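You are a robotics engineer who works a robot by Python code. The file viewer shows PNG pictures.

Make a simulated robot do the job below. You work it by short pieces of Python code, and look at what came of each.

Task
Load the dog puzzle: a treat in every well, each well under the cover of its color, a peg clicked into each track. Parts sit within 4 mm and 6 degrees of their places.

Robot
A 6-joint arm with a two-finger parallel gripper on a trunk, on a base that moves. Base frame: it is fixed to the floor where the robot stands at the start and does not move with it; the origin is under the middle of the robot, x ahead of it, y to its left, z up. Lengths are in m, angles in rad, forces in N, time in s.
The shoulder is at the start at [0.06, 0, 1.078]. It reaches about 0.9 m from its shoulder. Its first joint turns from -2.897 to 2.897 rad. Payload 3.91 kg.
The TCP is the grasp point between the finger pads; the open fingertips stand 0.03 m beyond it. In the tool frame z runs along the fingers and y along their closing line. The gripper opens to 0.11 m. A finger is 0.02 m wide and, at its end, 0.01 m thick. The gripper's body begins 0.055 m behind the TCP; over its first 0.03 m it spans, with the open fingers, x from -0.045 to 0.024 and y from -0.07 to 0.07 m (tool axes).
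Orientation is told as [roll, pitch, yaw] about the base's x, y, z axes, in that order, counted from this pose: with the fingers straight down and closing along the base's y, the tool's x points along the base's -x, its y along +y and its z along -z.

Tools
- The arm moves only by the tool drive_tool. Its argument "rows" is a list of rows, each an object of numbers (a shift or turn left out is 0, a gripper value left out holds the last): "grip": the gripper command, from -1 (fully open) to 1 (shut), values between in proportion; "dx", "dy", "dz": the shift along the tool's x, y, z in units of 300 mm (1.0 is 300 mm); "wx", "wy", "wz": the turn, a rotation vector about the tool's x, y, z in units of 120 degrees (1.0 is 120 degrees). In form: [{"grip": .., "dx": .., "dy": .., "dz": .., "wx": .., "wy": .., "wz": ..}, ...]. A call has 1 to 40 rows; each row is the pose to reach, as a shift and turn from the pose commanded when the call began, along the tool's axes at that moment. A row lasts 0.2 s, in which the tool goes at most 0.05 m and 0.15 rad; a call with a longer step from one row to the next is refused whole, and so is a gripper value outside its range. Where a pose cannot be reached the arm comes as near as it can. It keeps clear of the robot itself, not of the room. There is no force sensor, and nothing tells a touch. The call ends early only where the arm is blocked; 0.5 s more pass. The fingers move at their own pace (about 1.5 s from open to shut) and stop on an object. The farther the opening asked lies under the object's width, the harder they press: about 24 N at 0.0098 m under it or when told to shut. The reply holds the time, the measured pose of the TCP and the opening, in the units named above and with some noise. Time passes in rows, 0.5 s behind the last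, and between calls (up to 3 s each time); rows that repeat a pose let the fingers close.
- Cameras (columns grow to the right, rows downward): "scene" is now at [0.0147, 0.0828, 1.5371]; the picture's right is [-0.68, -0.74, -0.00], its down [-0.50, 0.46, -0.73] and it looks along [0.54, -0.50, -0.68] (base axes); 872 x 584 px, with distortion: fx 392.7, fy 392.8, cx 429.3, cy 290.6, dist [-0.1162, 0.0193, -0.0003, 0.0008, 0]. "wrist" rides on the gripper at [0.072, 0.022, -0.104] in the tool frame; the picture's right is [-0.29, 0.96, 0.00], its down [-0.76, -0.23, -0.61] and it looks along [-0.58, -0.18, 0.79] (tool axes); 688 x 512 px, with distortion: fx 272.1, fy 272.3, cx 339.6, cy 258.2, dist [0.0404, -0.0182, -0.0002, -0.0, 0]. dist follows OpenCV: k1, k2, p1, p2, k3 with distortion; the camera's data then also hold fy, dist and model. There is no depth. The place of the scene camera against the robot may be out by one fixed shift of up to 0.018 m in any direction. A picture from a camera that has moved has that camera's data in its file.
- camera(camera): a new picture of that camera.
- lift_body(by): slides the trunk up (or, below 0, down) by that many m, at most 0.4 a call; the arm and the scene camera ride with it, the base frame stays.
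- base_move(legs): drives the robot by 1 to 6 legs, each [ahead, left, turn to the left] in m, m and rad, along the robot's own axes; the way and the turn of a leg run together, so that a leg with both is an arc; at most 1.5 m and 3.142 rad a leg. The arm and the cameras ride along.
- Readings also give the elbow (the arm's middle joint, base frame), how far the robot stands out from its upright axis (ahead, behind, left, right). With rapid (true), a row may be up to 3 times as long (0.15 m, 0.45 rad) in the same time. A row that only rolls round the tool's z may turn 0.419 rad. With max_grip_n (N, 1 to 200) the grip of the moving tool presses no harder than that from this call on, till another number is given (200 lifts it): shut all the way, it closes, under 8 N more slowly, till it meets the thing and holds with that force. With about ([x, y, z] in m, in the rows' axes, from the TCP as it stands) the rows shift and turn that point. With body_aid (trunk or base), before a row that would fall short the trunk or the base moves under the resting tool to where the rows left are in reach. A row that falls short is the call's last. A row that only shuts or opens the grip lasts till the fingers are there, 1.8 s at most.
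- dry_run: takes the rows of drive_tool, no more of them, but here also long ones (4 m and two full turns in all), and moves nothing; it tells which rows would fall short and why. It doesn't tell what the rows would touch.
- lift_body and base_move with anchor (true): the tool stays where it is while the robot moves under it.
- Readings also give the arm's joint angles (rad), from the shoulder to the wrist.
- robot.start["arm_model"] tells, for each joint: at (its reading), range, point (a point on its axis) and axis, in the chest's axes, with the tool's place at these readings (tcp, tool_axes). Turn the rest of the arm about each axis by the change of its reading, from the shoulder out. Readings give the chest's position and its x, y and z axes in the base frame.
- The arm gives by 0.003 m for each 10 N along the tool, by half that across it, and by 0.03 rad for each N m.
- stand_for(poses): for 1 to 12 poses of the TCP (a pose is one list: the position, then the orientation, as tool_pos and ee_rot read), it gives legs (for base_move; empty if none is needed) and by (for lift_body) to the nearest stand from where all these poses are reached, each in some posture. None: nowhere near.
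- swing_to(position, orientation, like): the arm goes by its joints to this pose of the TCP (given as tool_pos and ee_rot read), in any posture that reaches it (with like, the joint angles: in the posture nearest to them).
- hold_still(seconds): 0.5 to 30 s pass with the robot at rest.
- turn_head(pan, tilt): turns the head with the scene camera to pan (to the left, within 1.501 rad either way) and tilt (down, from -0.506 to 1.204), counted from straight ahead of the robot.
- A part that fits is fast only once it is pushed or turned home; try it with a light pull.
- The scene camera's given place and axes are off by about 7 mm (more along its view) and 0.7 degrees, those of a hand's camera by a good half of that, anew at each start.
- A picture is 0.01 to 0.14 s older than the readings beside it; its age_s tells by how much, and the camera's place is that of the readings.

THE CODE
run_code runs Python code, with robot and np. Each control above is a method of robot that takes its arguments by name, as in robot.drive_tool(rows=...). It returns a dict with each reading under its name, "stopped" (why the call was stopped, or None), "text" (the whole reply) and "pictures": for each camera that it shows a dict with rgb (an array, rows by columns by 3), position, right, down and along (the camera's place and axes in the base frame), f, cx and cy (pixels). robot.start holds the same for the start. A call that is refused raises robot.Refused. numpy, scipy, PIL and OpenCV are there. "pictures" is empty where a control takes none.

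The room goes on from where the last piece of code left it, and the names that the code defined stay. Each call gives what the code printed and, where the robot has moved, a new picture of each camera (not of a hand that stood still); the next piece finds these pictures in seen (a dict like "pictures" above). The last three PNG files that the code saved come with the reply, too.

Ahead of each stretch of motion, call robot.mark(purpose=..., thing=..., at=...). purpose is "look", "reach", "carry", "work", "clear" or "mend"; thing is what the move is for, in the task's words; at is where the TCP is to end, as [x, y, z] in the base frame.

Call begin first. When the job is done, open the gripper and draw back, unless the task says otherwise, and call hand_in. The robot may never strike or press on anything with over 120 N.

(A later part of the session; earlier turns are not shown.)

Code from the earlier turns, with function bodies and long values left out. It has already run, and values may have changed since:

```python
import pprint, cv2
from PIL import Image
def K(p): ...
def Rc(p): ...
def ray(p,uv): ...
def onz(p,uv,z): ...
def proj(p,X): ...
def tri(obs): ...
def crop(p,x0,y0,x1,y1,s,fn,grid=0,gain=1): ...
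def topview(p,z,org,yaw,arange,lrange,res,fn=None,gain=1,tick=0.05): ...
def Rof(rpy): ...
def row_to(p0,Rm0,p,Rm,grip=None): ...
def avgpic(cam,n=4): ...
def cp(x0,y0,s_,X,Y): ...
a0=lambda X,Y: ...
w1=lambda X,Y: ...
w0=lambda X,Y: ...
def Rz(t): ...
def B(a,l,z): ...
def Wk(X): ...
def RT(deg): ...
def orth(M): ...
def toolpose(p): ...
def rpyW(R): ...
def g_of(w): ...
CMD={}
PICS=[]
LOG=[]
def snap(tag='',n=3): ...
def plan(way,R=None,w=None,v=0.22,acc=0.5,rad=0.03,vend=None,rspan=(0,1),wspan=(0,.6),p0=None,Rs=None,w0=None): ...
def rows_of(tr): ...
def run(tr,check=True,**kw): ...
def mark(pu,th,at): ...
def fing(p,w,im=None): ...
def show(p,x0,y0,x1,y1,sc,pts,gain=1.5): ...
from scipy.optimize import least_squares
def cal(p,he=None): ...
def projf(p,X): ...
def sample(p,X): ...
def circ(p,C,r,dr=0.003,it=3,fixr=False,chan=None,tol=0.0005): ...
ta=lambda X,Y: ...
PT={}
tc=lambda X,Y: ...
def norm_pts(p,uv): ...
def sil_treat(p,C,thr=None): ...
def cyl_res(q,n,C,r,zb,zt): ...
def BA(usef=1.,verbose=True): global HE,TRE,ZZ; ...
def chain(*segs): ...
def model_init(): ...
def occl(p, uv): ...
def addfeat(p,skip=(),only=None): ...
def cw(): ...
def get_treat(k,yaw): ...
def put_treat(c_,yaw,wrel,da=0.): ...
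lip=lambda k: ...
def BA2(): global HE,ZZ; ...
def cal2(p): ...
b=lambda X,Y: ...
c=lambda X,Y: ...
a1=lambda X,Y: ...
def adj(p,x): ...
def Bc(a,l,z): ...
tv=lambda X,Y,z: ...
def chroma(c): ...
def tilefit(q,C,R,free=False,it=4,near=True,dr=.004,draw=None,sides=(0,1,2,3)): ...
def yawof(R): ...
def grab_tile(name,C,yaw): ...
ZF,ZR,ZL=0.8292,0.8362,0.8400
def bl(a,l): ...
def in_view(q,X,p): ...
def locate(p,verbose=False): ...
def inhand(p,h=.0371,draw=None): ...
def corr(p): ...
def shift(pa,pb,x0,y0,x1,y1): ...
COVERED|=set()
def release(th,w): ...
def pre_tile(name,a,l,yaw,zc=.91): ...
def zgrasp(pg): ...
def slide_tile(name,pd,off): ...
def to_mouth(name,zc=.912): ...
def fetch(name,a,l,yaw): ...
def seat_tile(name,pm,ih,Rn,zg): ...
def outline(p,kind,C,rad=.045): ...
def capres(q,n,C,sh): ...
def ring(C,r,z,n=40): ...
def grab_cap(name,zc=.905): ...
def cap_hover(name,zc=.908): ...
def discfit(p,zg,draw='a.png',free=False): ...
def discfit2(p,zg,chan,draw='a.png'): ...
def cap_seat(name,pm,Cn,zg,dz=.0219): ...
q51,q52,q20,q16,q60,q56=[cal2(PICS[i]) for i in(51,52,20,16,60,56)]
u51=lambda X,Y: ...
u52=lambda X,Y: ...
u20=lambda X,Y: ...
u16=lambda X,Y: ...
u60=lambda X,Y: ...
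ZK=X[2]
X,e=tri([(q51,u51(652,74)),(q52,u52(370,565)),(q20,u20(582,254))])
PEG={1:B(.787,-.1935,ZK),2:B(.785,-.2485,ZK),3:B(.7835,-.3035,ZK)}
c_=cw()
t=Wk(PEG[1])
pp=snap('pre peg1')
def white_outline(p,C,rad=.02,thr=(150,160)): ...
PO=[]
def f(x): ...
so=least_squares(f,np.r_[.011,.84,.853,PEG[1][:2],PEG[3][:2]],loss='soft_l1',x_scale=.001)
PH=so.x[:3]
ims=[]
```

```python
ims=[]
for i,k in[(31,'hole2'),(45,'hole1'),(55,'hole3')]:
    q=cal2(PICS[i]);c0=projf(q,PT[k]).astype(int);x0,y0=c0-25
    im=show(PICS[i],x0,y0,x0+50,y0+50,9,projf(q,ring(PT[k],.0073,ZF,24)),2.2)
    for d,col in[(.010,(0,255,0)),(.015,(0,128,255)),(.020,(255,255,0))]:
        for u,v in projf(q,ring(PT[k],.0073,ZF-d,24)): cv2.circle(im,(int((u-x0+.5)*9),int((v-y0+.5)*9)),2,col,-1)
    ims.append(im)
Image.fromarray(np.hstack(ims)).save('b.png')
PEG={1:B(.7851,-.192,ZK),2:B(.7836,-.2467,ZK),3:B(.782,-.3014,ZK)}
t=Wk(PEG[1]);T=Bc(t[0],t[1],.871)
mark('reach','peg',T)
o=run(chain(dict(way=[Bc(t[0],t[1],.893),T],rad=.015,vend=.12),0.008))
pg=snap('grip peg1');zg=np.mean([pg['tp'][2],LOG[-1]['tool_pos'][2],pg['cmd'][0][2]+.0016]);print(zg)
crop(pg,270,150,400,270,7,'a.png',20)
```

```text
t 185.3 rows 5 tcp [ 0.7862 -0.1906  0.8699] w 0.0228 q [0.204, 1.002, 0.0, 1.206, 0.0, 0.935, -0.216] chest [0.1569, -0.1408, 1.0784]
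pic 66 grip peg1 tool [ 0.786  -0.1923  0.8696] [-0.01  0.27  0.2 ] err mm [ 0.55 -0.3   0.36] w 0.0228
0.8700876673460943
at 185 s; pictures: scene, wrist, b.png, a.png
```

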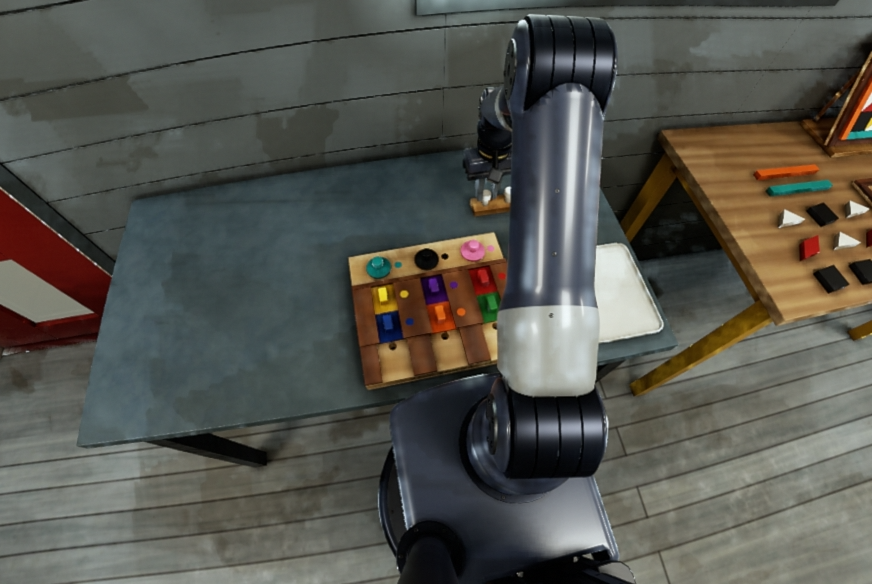

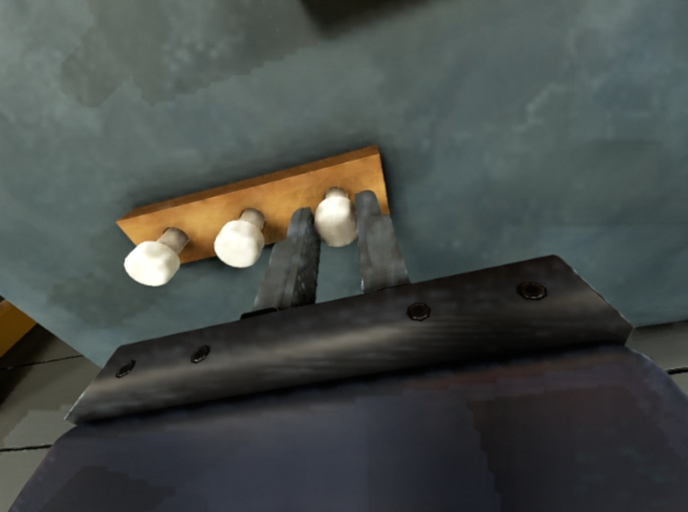

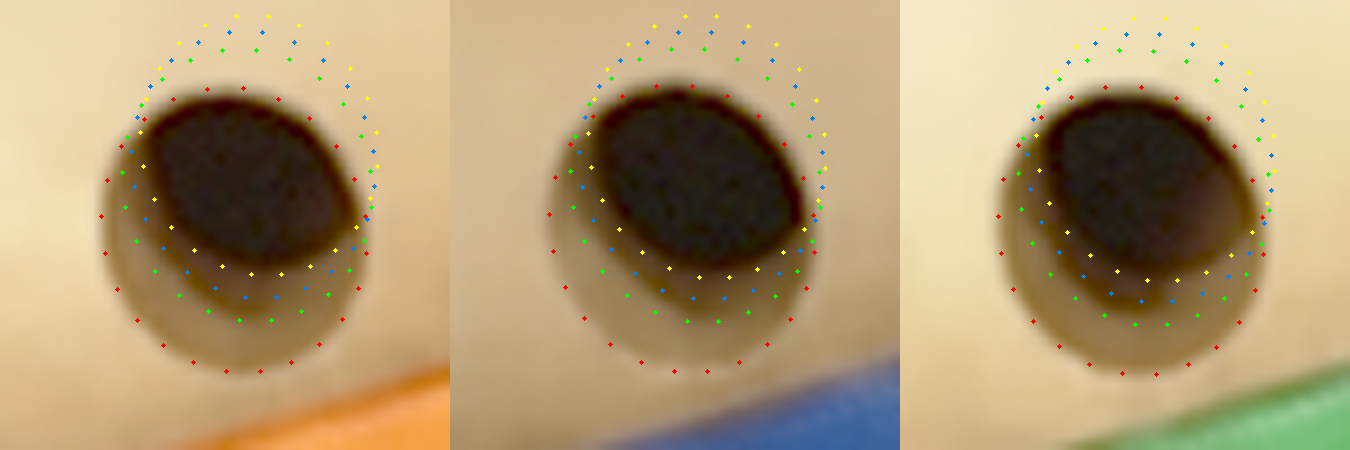

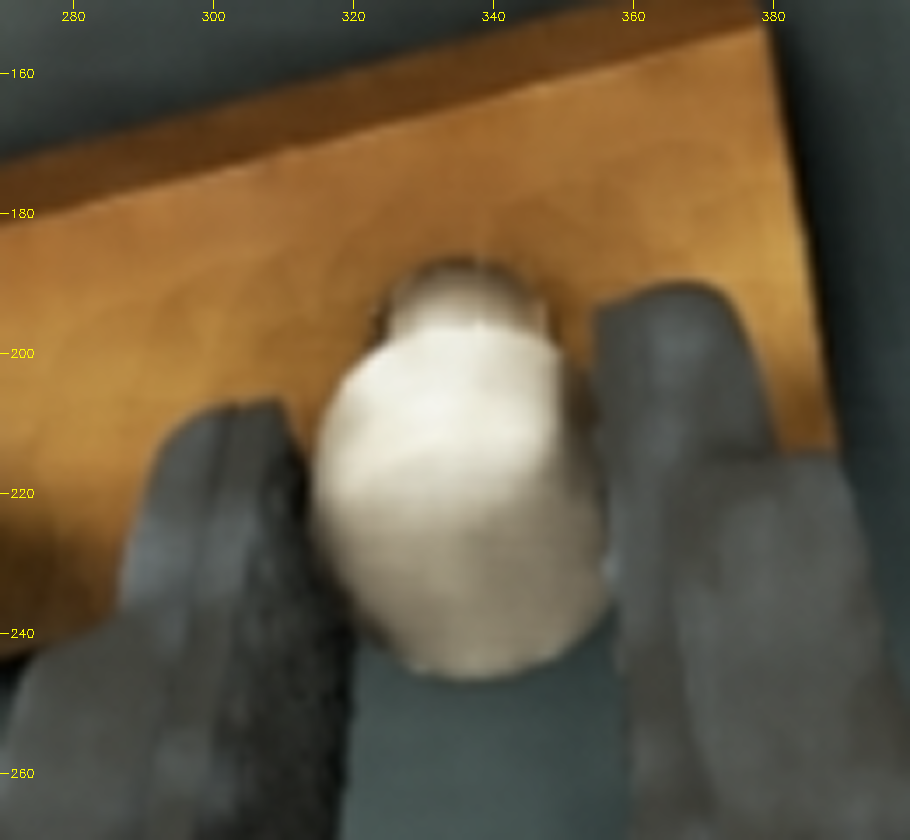

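```python
HOLE={1:(.4772,.076),2:(.477,-.024),3:(.4768,-.1241)}
def peg_hover(h,z=.904):
    c_=cw();a,l=HOLE[h]
    mark('carry','peg to its track',Bc(a,l,.88))
    run(chain(dict(way=[B(c_[0],c_[1],c_[2]+.019),B(c_[0],c_[1],.94),Bc(a,l,.94),Bc(a,l,z)],rad=.035,acc=.3,vend=.15)))
    p=snap('hover hole%d'%h);locate(p);return p
pm=peg_hover(2)
def pegdraw(p,fn,ih=(0,0),L=.067):
    q=cal2(p);tp,tR=p['tp2'],p['tR2'];C=tp+tR@[ih[0],ih[1],0]
    im=show(p,290,140,380,260,9,[],1.2)
    for pts,col in[(ring(PT['hole%d'%HN],.0073,ZF,24),(255,0,0)),(ring(tp+tR@[ih[0],ih[1],L],.0066,tp[2]-L,24),(0,255,0)),(ring(C,PH[0],tp[2]-(zg-PH[1]),30),(0,128,255)),(ring(C,PH[0],tp[2]-(zg-PH[2]),30),(0,128,255))]:
        for u,v in projf(q,pts): cv2.circle(im,(int((u-290+.5)*9),int((v-140+.5)*9)),2,col,-1)
    Image.fromarray(np.hstack([im,show(p,290,140,380,260,9,[],1.0)])).save(fn)
HN=2;pegdraw(pm,'a.png')
```

```text
t 188.6 rows 15 tcp [ 0.4788 -0.0249  0.9042] w 0.0228 q [-0.234, 0.396, 0.0, 2.307, 0.002, 0.442, 0.222] chest [0.1564, -0.1401, 1.0784]
pic 67 hover hole2 tool [ 0.4773 -0.0242  0.9036] [-0.13  0.26  0.08] err mm [ 0.05 -0.17  1.42] w 0.0228
  located [ 0.4771 -0.0246  0.9042] [-0.07  0.29 -0.  ] sd [0.09 0.11 0.07] ['d_green', 'hole3', 'd_blue', 'hole1'] res 2.4 | true-cmd [-0.19 -0.59  1.97]
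at 189 s; pictures: scene, wrist, a.png
```

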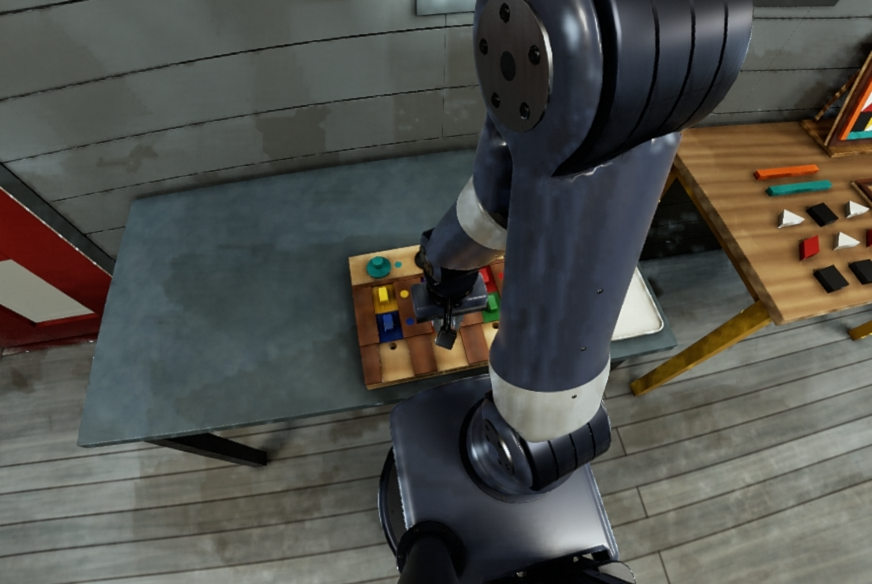

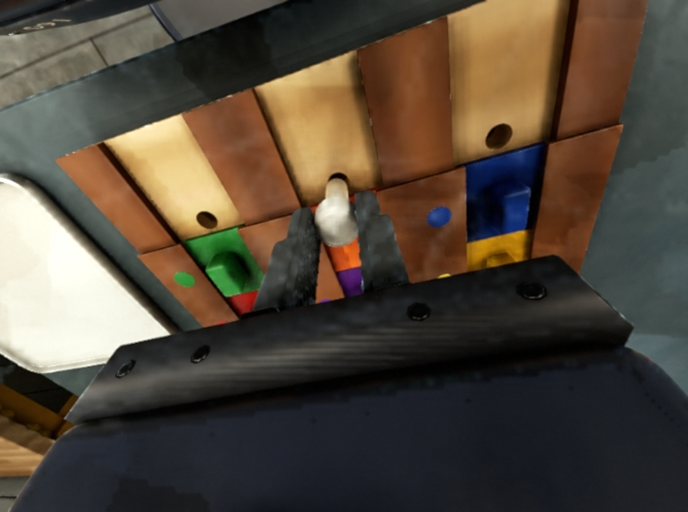

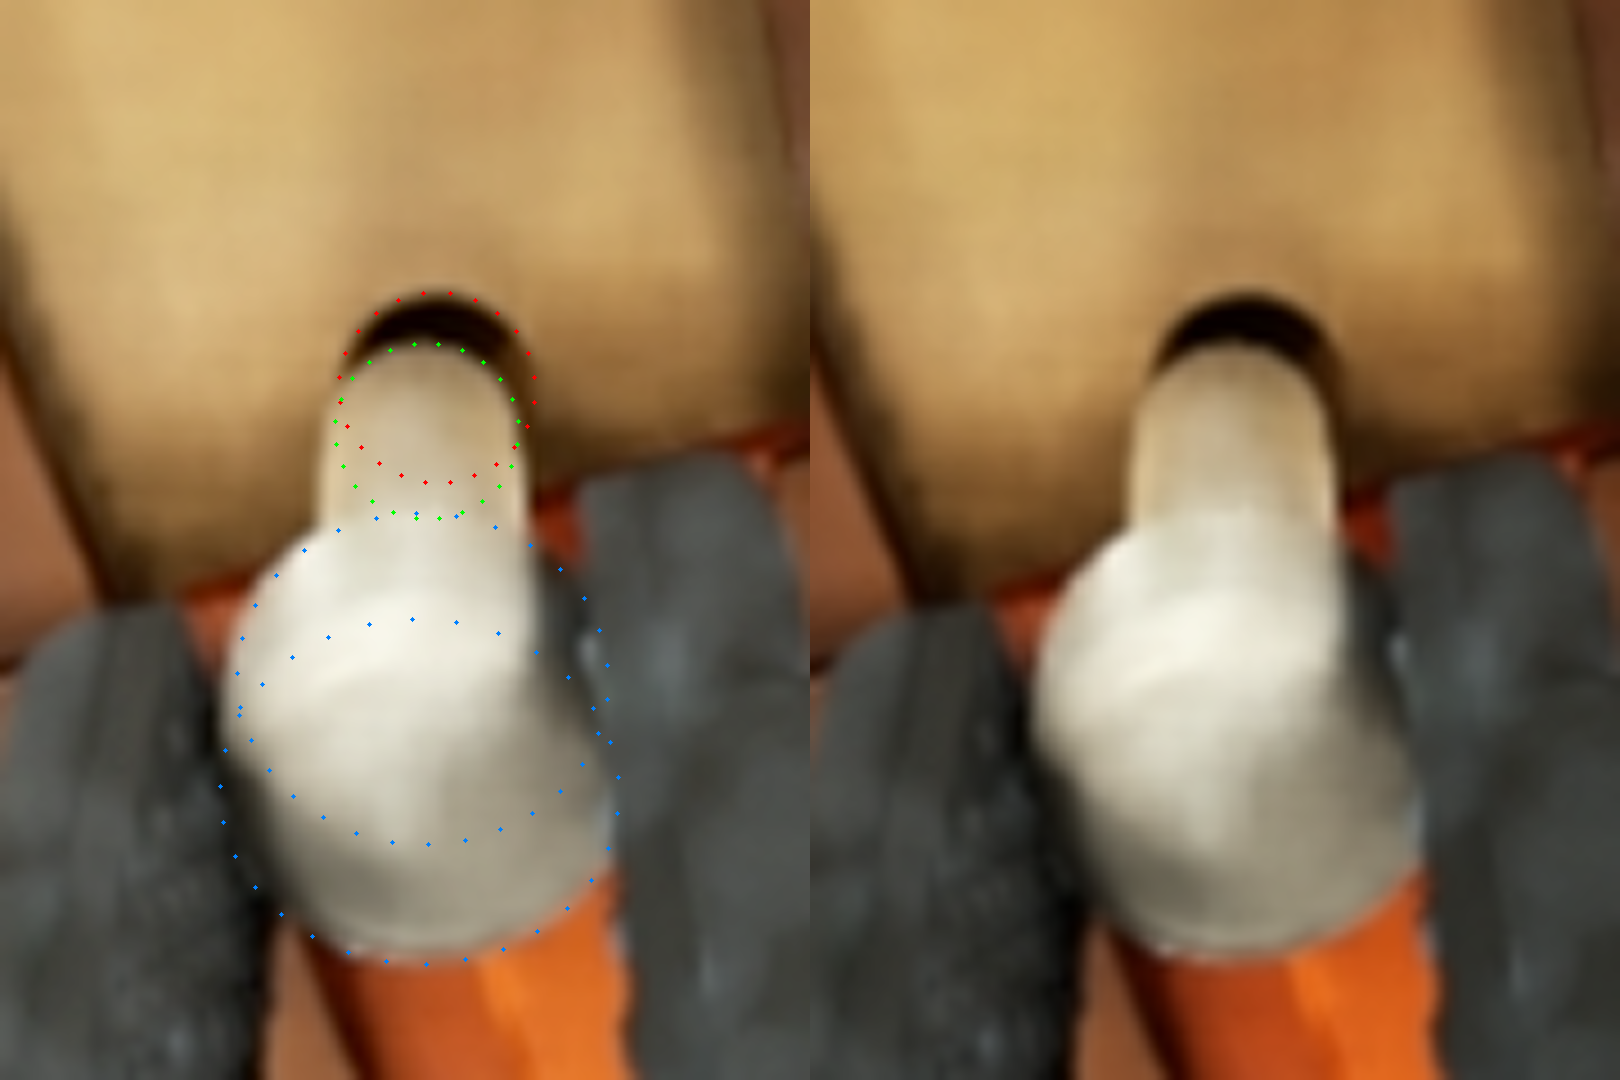

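```python
def peg_start(h,pm,ih=(0,0),L=.067,gain=.9):
    tip=Wk(pm['tp2']+pm['tR2']@[ih[0],ih[1],L]);d=(np.array(HOLE[h])-tip[:2])*gain;c_=cw();a,l=c_[:2]+d;R,w=CMD['R'],CMD['w']
    print('  tip',tip,'d mm',d*1e3);z=c_[2]-(tip[2]-ZF)
    T=B(a,l,z-.005);mark('carry','peg to its track',T)
    run([(B(a,l,c_[2]-.0015),R,w),(B(a,l,z+.002),R,w),(B(a,l,z-.0015),R,w),(T,R,w)])
    p=snap('start hole%d'%h);locate(p);print('  tip',Wk(p['tp2']+p['tR2']@[ih[0],ih[1],L]),'shift',shift(pm,p,316,196,354,244));pegdraw(p,'a.png',ih,L);return p
p1=peg_start(2,pm)
```

```text
tip [ 0.4768 -0.0247  0.8372] d mm [0.2009 0.6058]
t 189.7 rows 4 tcp [ 0.4764 -0.024   0.8917] w 0.0228 q [-0.234, 0.45, 0.0, 2.313, 0.014, 0.382, 0.209] chest [0.1563, -0.1398, 1.0787]
pic 68 start hole2 tool [ 0.4768 -0.0242  0.8911] [0.11 0.2  0.09] err mm [-0.71 -0.8   1.89] w 0.0228
  located [ 0.4766 -0.0237  0.8913] [0.16 0.22 0.05] sd [0.09 0.1  0.07] ['d_green', 'hole3', 'd_blue', 'hole1'] res 2.1 | true-cmd [-0.93 -0.33  2.1 ]
  tip [ 0.4763 -0.0235  0.8243] shift (0.984, array([-0.03,  0.14]))
at 190 s; pictures: scene, wrist, a.png
```

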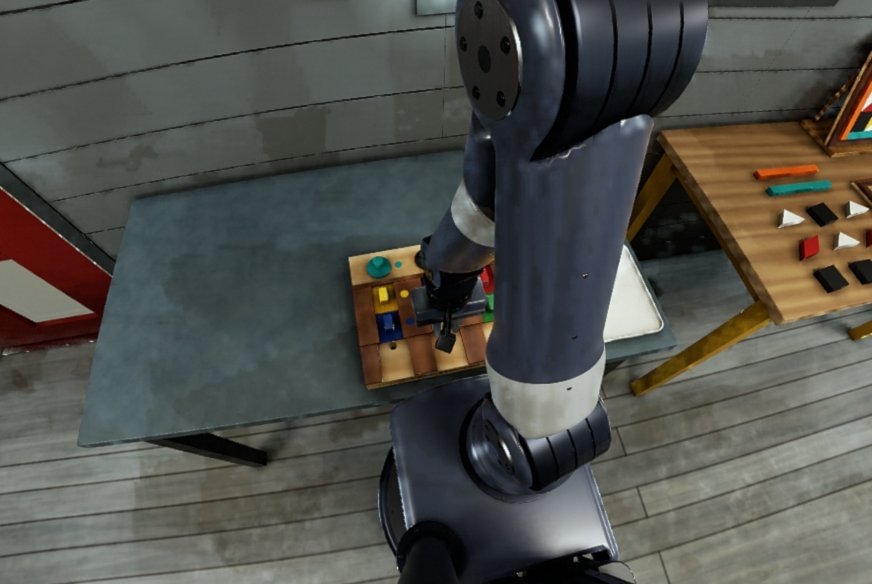

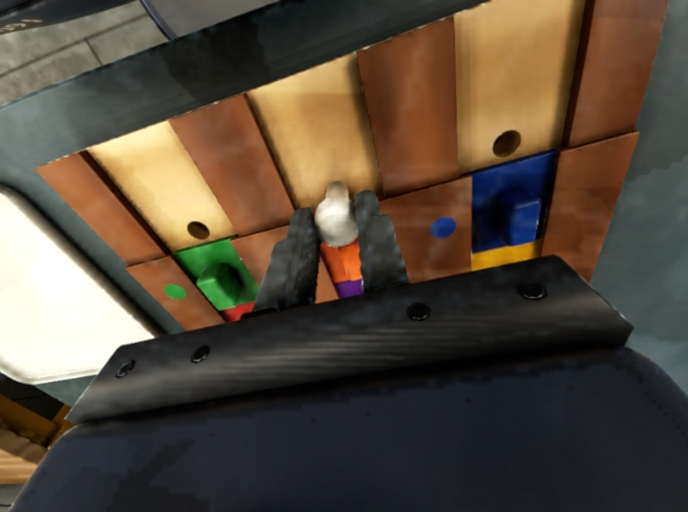

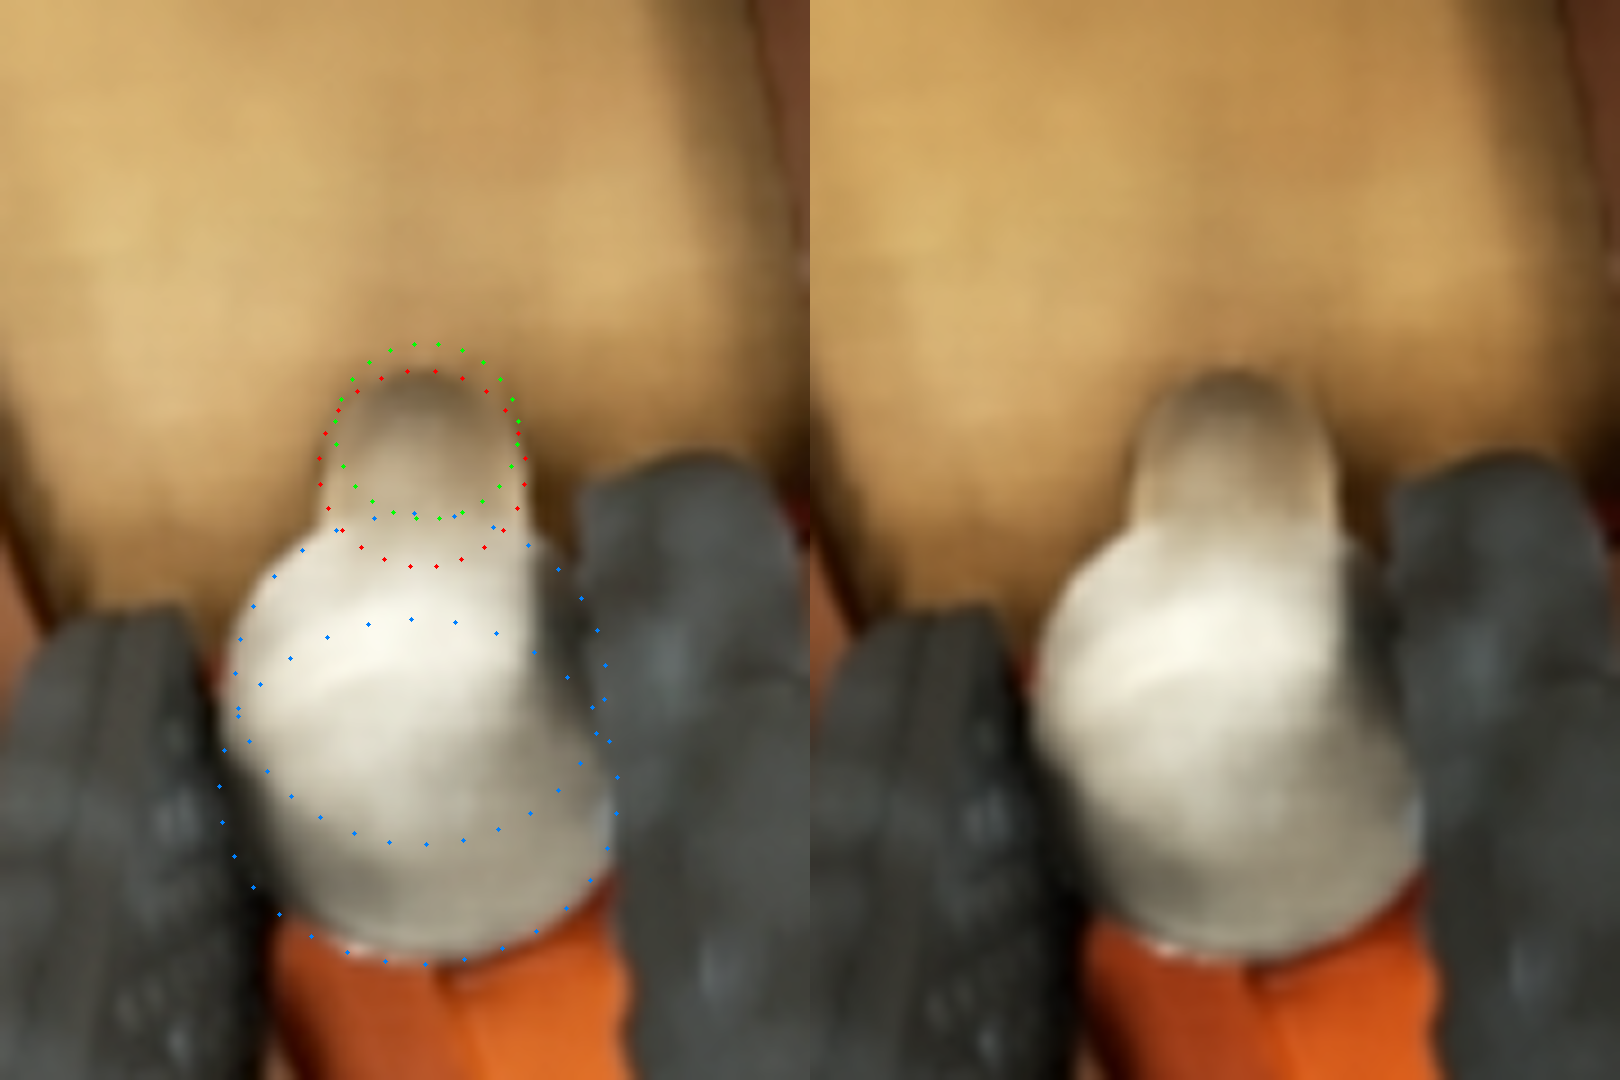

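```python
def peg_press(z,da=0.,dl=0.,tag='press'):
    c_=cw();T=B(c_[0]+da,c_[1]+dl,z);mark('work','press the peg into its track',T)
    run(plan([T],v=.03,vend=.06))
    p=snap(tag);locate(p);print('  tip',Wk(p['tp2']+p['tR2']@[0,0,.067]),'shift',shift(pm,p,316,196,354,244));pegdraw(p,'a.png');return p
p2=peg_press(.8705,da=.0003)
```

```text
t 190.8 rows 4 tcp [ 0.4765 -0.0237  0.8765] w 0.0228 q [-0.239, 0.511, 0.0, 2.311, 0.005, 0.325, 0.222] chest [0.1538, -0.1393, 1.0782]
pic 69 press tool [ 0.476  -0.0239  0.8782] [0.01 0.26 0.08] err mm [-1.84 -0.53  7.68] w 0.0228
  located [ 0.4766 -0.0238  0.8777] [0.02 0.27 0.03] sd [0.1  0.08 0.06] ['d_green', 'hole3', 'd_blue', 'hole1'] res 3.0 | true-cmd [-1.21 -0.39  7.23]
  tip [ 0.4763 -0.0238  0.8107] shift (0.954, array([0.01, 0.68]))
at 191 s; pictures: scene, wrist, a.png
```

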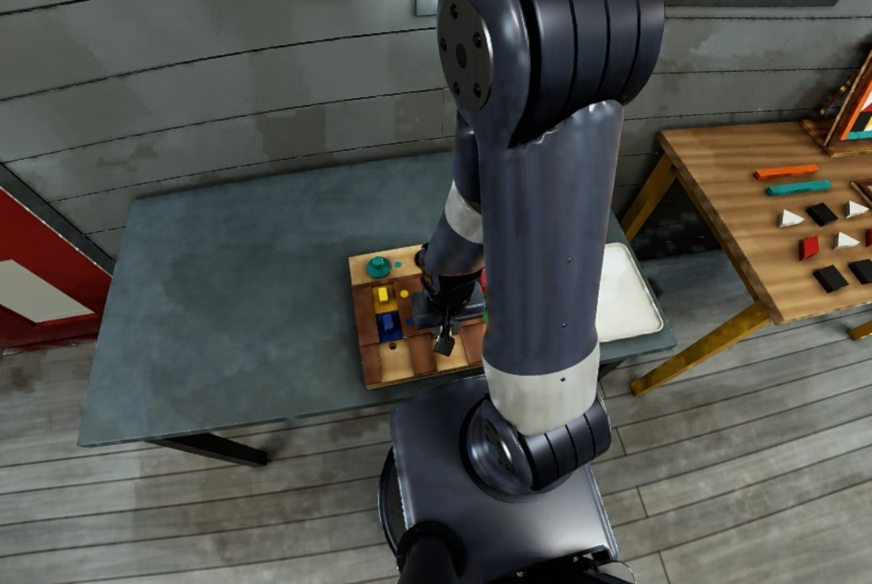

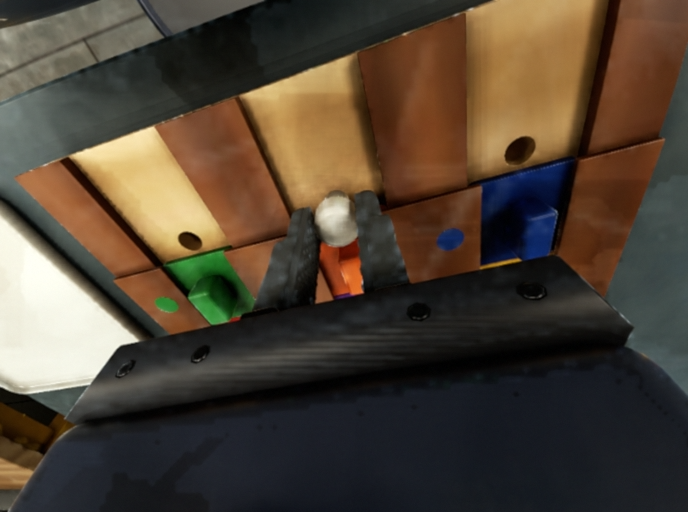

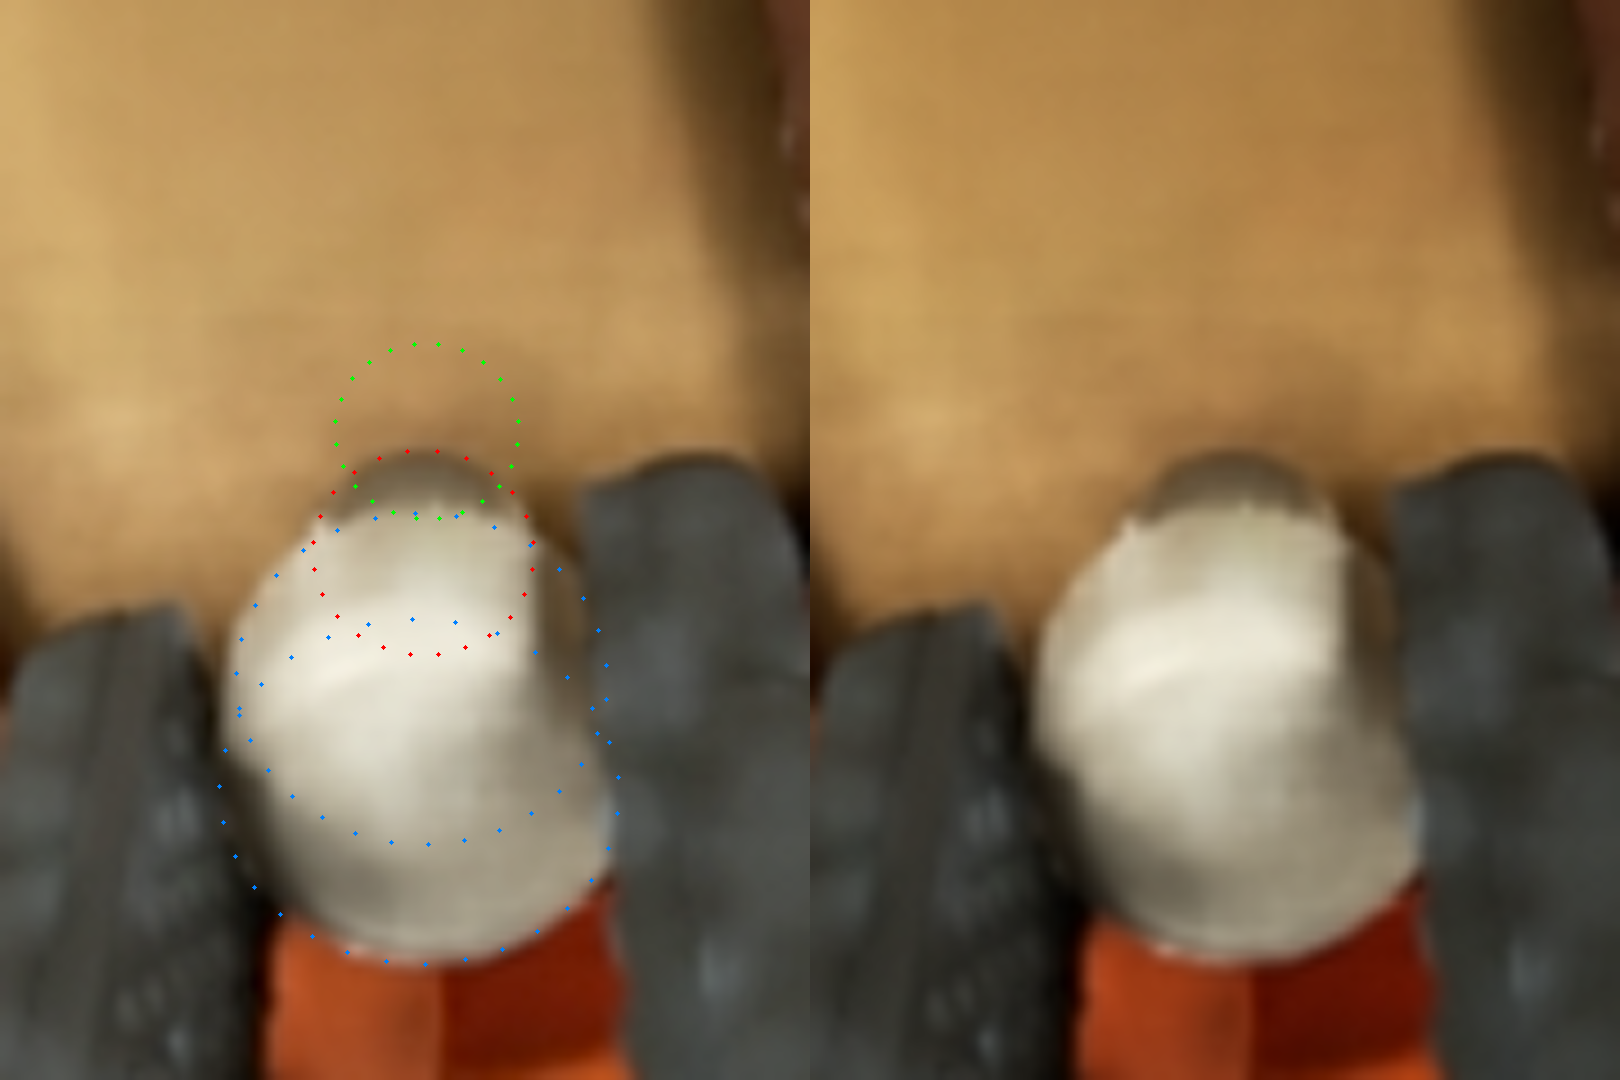

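```python
p3=peg_press(.8665,tag='press more')
```

```text
t 191.2 rows 1 tcp [ 0.4777 -0.0238  0.8764] w 0.0228 q [-0.241, 0.517, 0.0, 2.313, -0.003, 0.314, 0.232] chest [0.1536, -0.1394, 1.0782]
pic 70 press more tool [ 0.4764 -0.0244  0.8765] [-0.18  0.01  0.11] err mm [-1.44 -0.96  9.96] w 0.0228
  located [ 0.4765 -0.0238  0.8767] [-0.12  0.04  0.06] sd [0.1  0.09 0.06] ['d_green', 'hole3', 'd_blue', 'hole1'] res 3.6 | true-cmd [-1.27 -0.43 10.15]
  tip [ 0.4765 -0.024   0.8097] shift (0.951, array([-0.22,  1.65]))
at 191 s; pictures: scene, wrist, a.png
```

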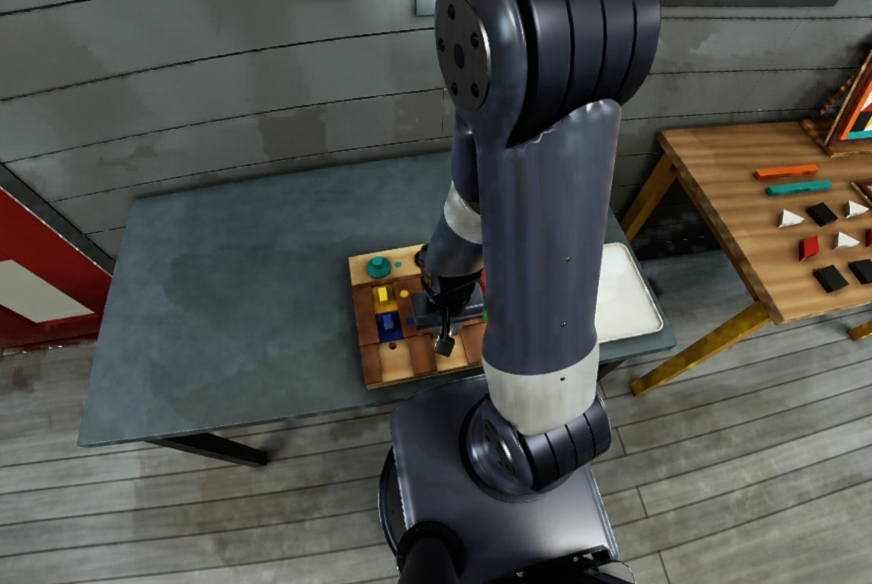

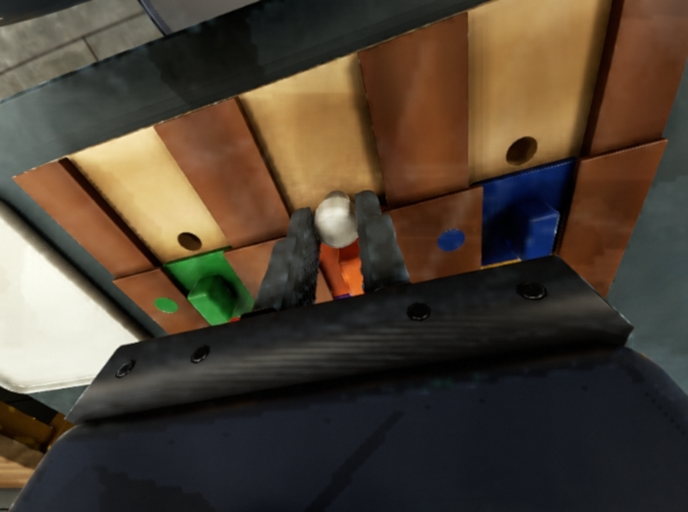

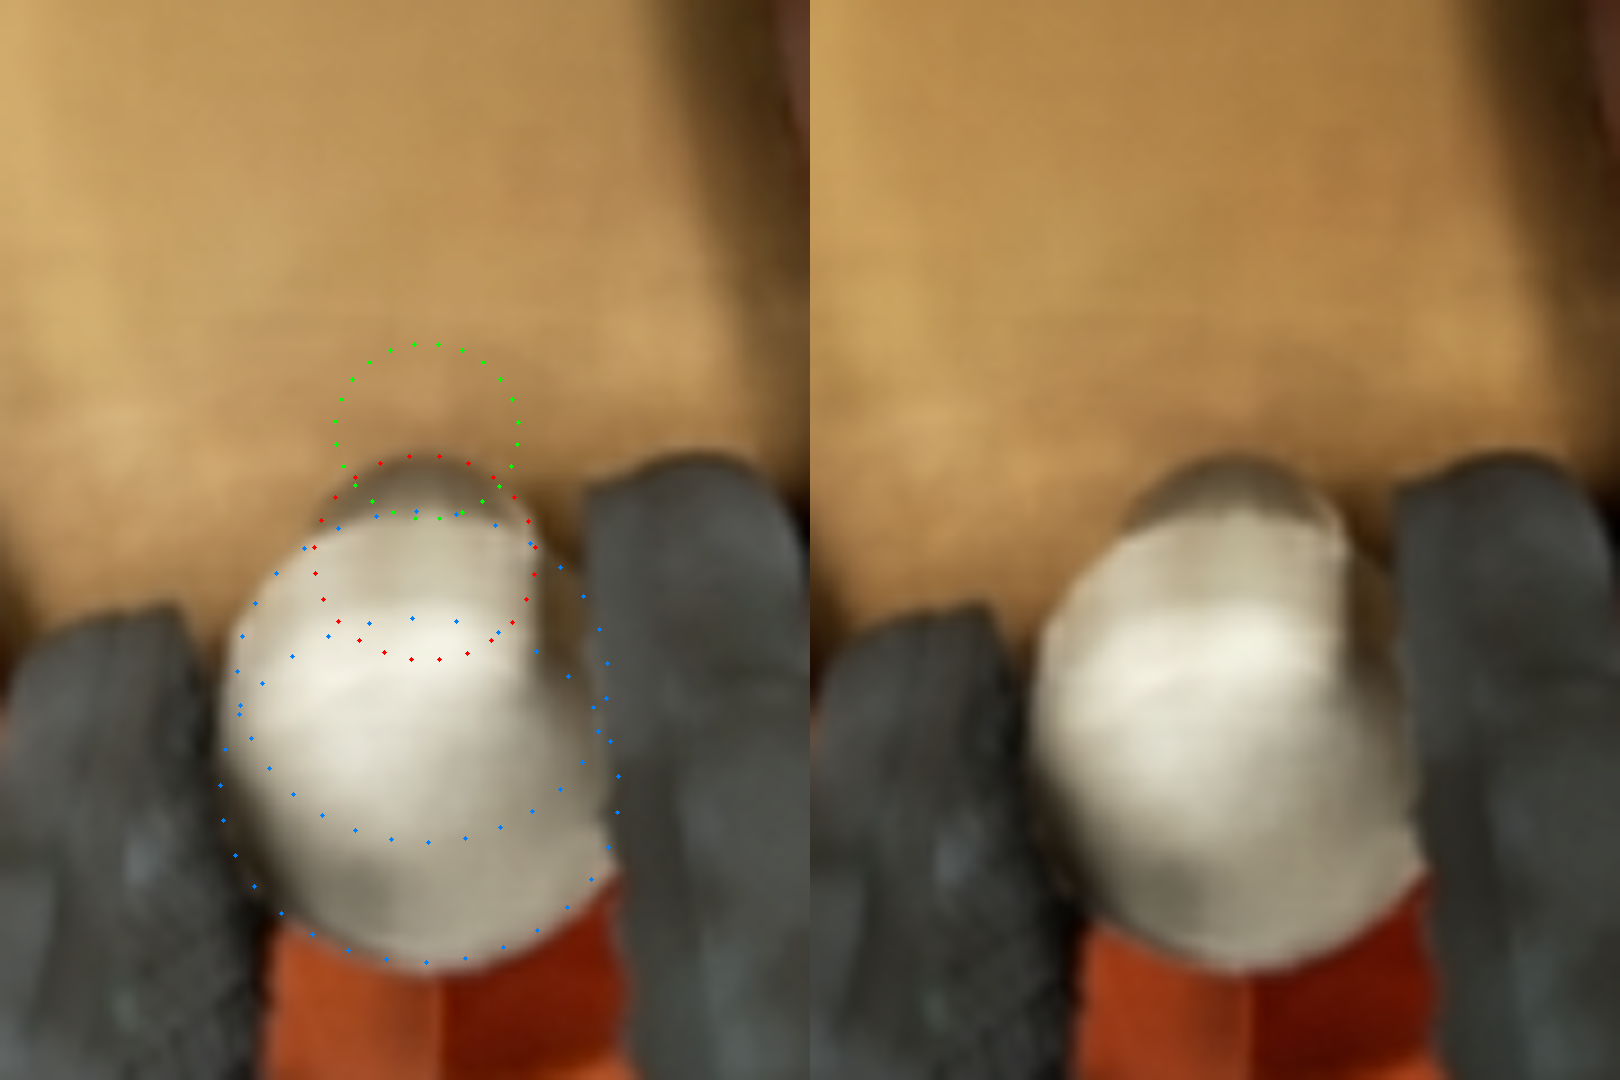

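```python
def peg_test(pref):
    c_=cw();R,w=CMD['R'],CMD['w'];z0=pref['tp2'][2]-.002
    mark('work','light pull on the peg',B(c_[0],c_[1],z0+.006))
    run([(B(c_[0]-.0005,c_[1],z0),R,w)])
    pa=snap('unloaded');locate(pa)
    run([(B(c_[0]-.0005,c_[1],z0+dz),R,w) for dz in(.0003,.003,.006)],max_grip_n=3)
    pb=snap('pulled');locate(pb)
    print('  hand rose mm',((pb['tp2'][2]-pa['tp2'][2])*1e3).round(2))
    Image.fromarray(np.hstack([show(x,295,165,380,260,7,[],1.) for x in(pa,pb)])).save('a.png');return pa,pb
pa,pb=peg_test(p3)
```

```text
t 191.7 rows 1 tcp [ 0.4777 -0.0237  0.8766] w 0.0228 q [-0.243, 0.51, 0.0, 2.316, -0.007, 0.316, 0.237] chest [0.1571, -0.1398, 1.0782]
pic 71 unloaded tool [ 0.4763 -0.0243  0.8766] [-0.22 -0.04  0.07] err mm [-1.02 -0.93  1.98] w 0.0228
  located [ 0.4765 -0.0238  0.8768] [-0.16 -0.    0.03] sd [0.09 0.09 0.06] ['d_green', 'hole3', 'd_blue', 'hole1'] res 3.8 | true-cmd [-0.83 -0.4   2.14]
t 192.8 rows 3 tcp [ 0.4779 -0.0224  0.8821] w 0.024 q [-0.241, 0.487, 0.0, 2.314, -0.002, 0.34, 0.232] chest [0.1571, -0.1396, 1.0787]
pic 72 pulled tool [ 0.4753 -0.0232  0.8831] [-0.1   0.12  0.07] err mm [-2.    0.21  2.43] w 0.024
  located [ 0.4764 -0.0237  0.8825] [-0.08  0.14  0.04] sd [0.08 0.08 0.06] ['d_green', 'hole3', 'd_blue', 'hole1'] res 2.0 | true-cmd [-0.9  -0.31  1.82]
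  hand rose mm 5.68
at 193 s; pictures: scene, wrist, a.png
```

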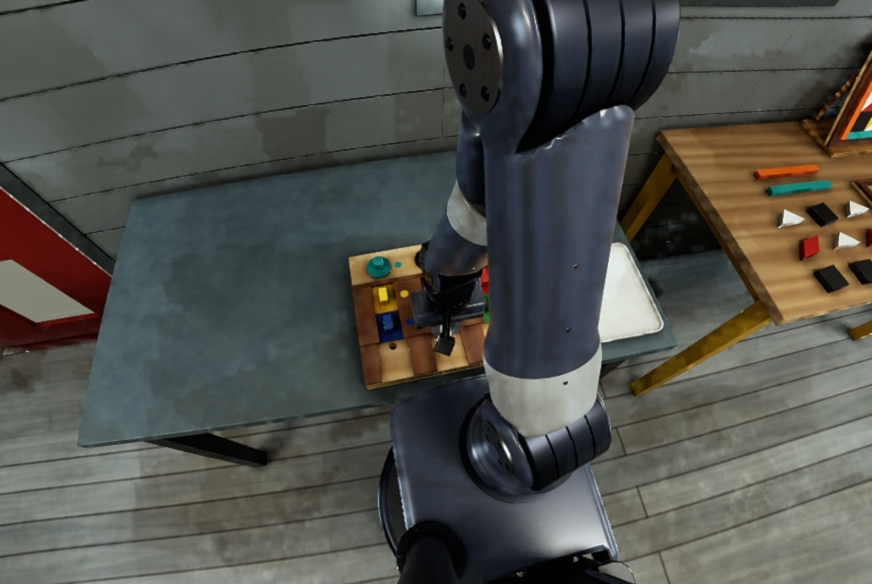

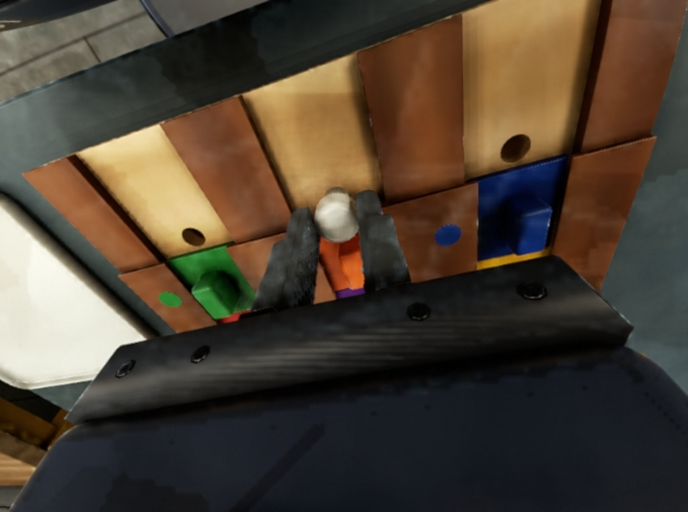

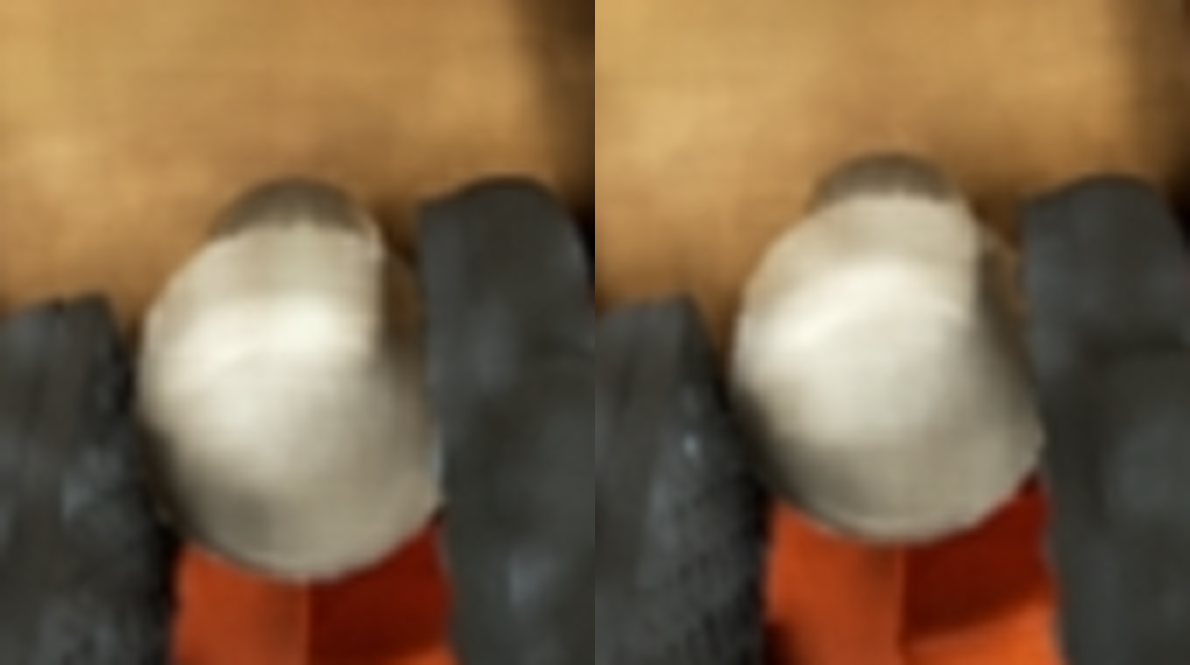

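```python
def grab_peg(k):
    mark('clear','peg',CMD['p']);run(chain(0.036),max_grip_n=200)
    c_=cw();t=Wk(PEG[k]);T=Bc(t[0]-.0004,t[1],.8715)
    mark('reach','peg',T)
    o=run(chain(dict(way=[B(c_[0],c_[1],.92),Bc(t[0],t[1],.92),T],rad=.03,vend=.15),0.008))
    p=snap('grip peg%d'%k);assert .021<p['width']<.025
    return p,np.mean([p['tp'][2],LOG[-1]['tool_pos'][2],p['cmd'][0][2]+.0014])
COVERED.add('hole2')
pg,zg=grab_peg(2);print(zg)
q=cal(pg);c0=projf(q,PEG[1]).astype(int);x0,y0=c0-25
im=show(pg,x0,y0,x0+50,y0+50,12,projf(q,ring(PEG[1],.0076,ZK,24)),2.0)
for d,col in[(.010,(0,255,0)),(.0135,(0,128,255)),(.017,(255,255,0))]:
    for u,v in projf(q,ring(PEG[1],.0076,ZK-d,24)): cv2.circle(im,(int((u-x0+.5)*12),int((v-y0+.5)*12)),2,col,-1)
Image.fromarray(im).save('b.png')
pm=peg_hover(1);HN=1;pegdraw(pm,'a.png',L=zg-.803)
```

```text
t 193.3 rows 1 tcp [ 0.4767 -0.0238  0.8821] w 0.0357 q [-0.243, 0.483, 0.0, 2.314, -0.003, 0.344, 0.234] chest [0.1571, -0.1396, 1.0787]
t 197.0 rows 15 tcp [ 0.7846 -0.248   0.8707] w 0.0227 q [0.304, 1.028, 0.0, 1.147, -0.003, 0.969, -0.314] chest [0.1557, -0.1408, 1.0797]
pic 73 grip peg2 tool [ 0.7834 -0.2478  0.8711] [-0.13  0.24  0.18] err mm [-0.06 -1.14  1.44] w 0.0227
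0.8709812362439283
t 200.9 rows 17 tcp [0.4772 0.0758 0.9026] w 0.0227 q [-0.609, 0.461, 0.0, 2.183, 0.002, 0.501, 0.595] chest [0.1547, -0.139, 1.0782]
pic 74 hover hole1 tool [0.4767 0.0758 0.9028] [-0.14  0.2   0.23] err mm [-0.83 -0.16  0.6 ] w 0.0227
  located [0.476  0.0763 0.9035] [-0.15  0.24  0.23] sd [0.16 0.13 0.18] ['d_green', 'd_orange', 'hole3'] res 1.6 | true-cmd [-1.55  0.31  1.3 ]
at 201 s; pictures: scene, wrist, b.png, a.png
```

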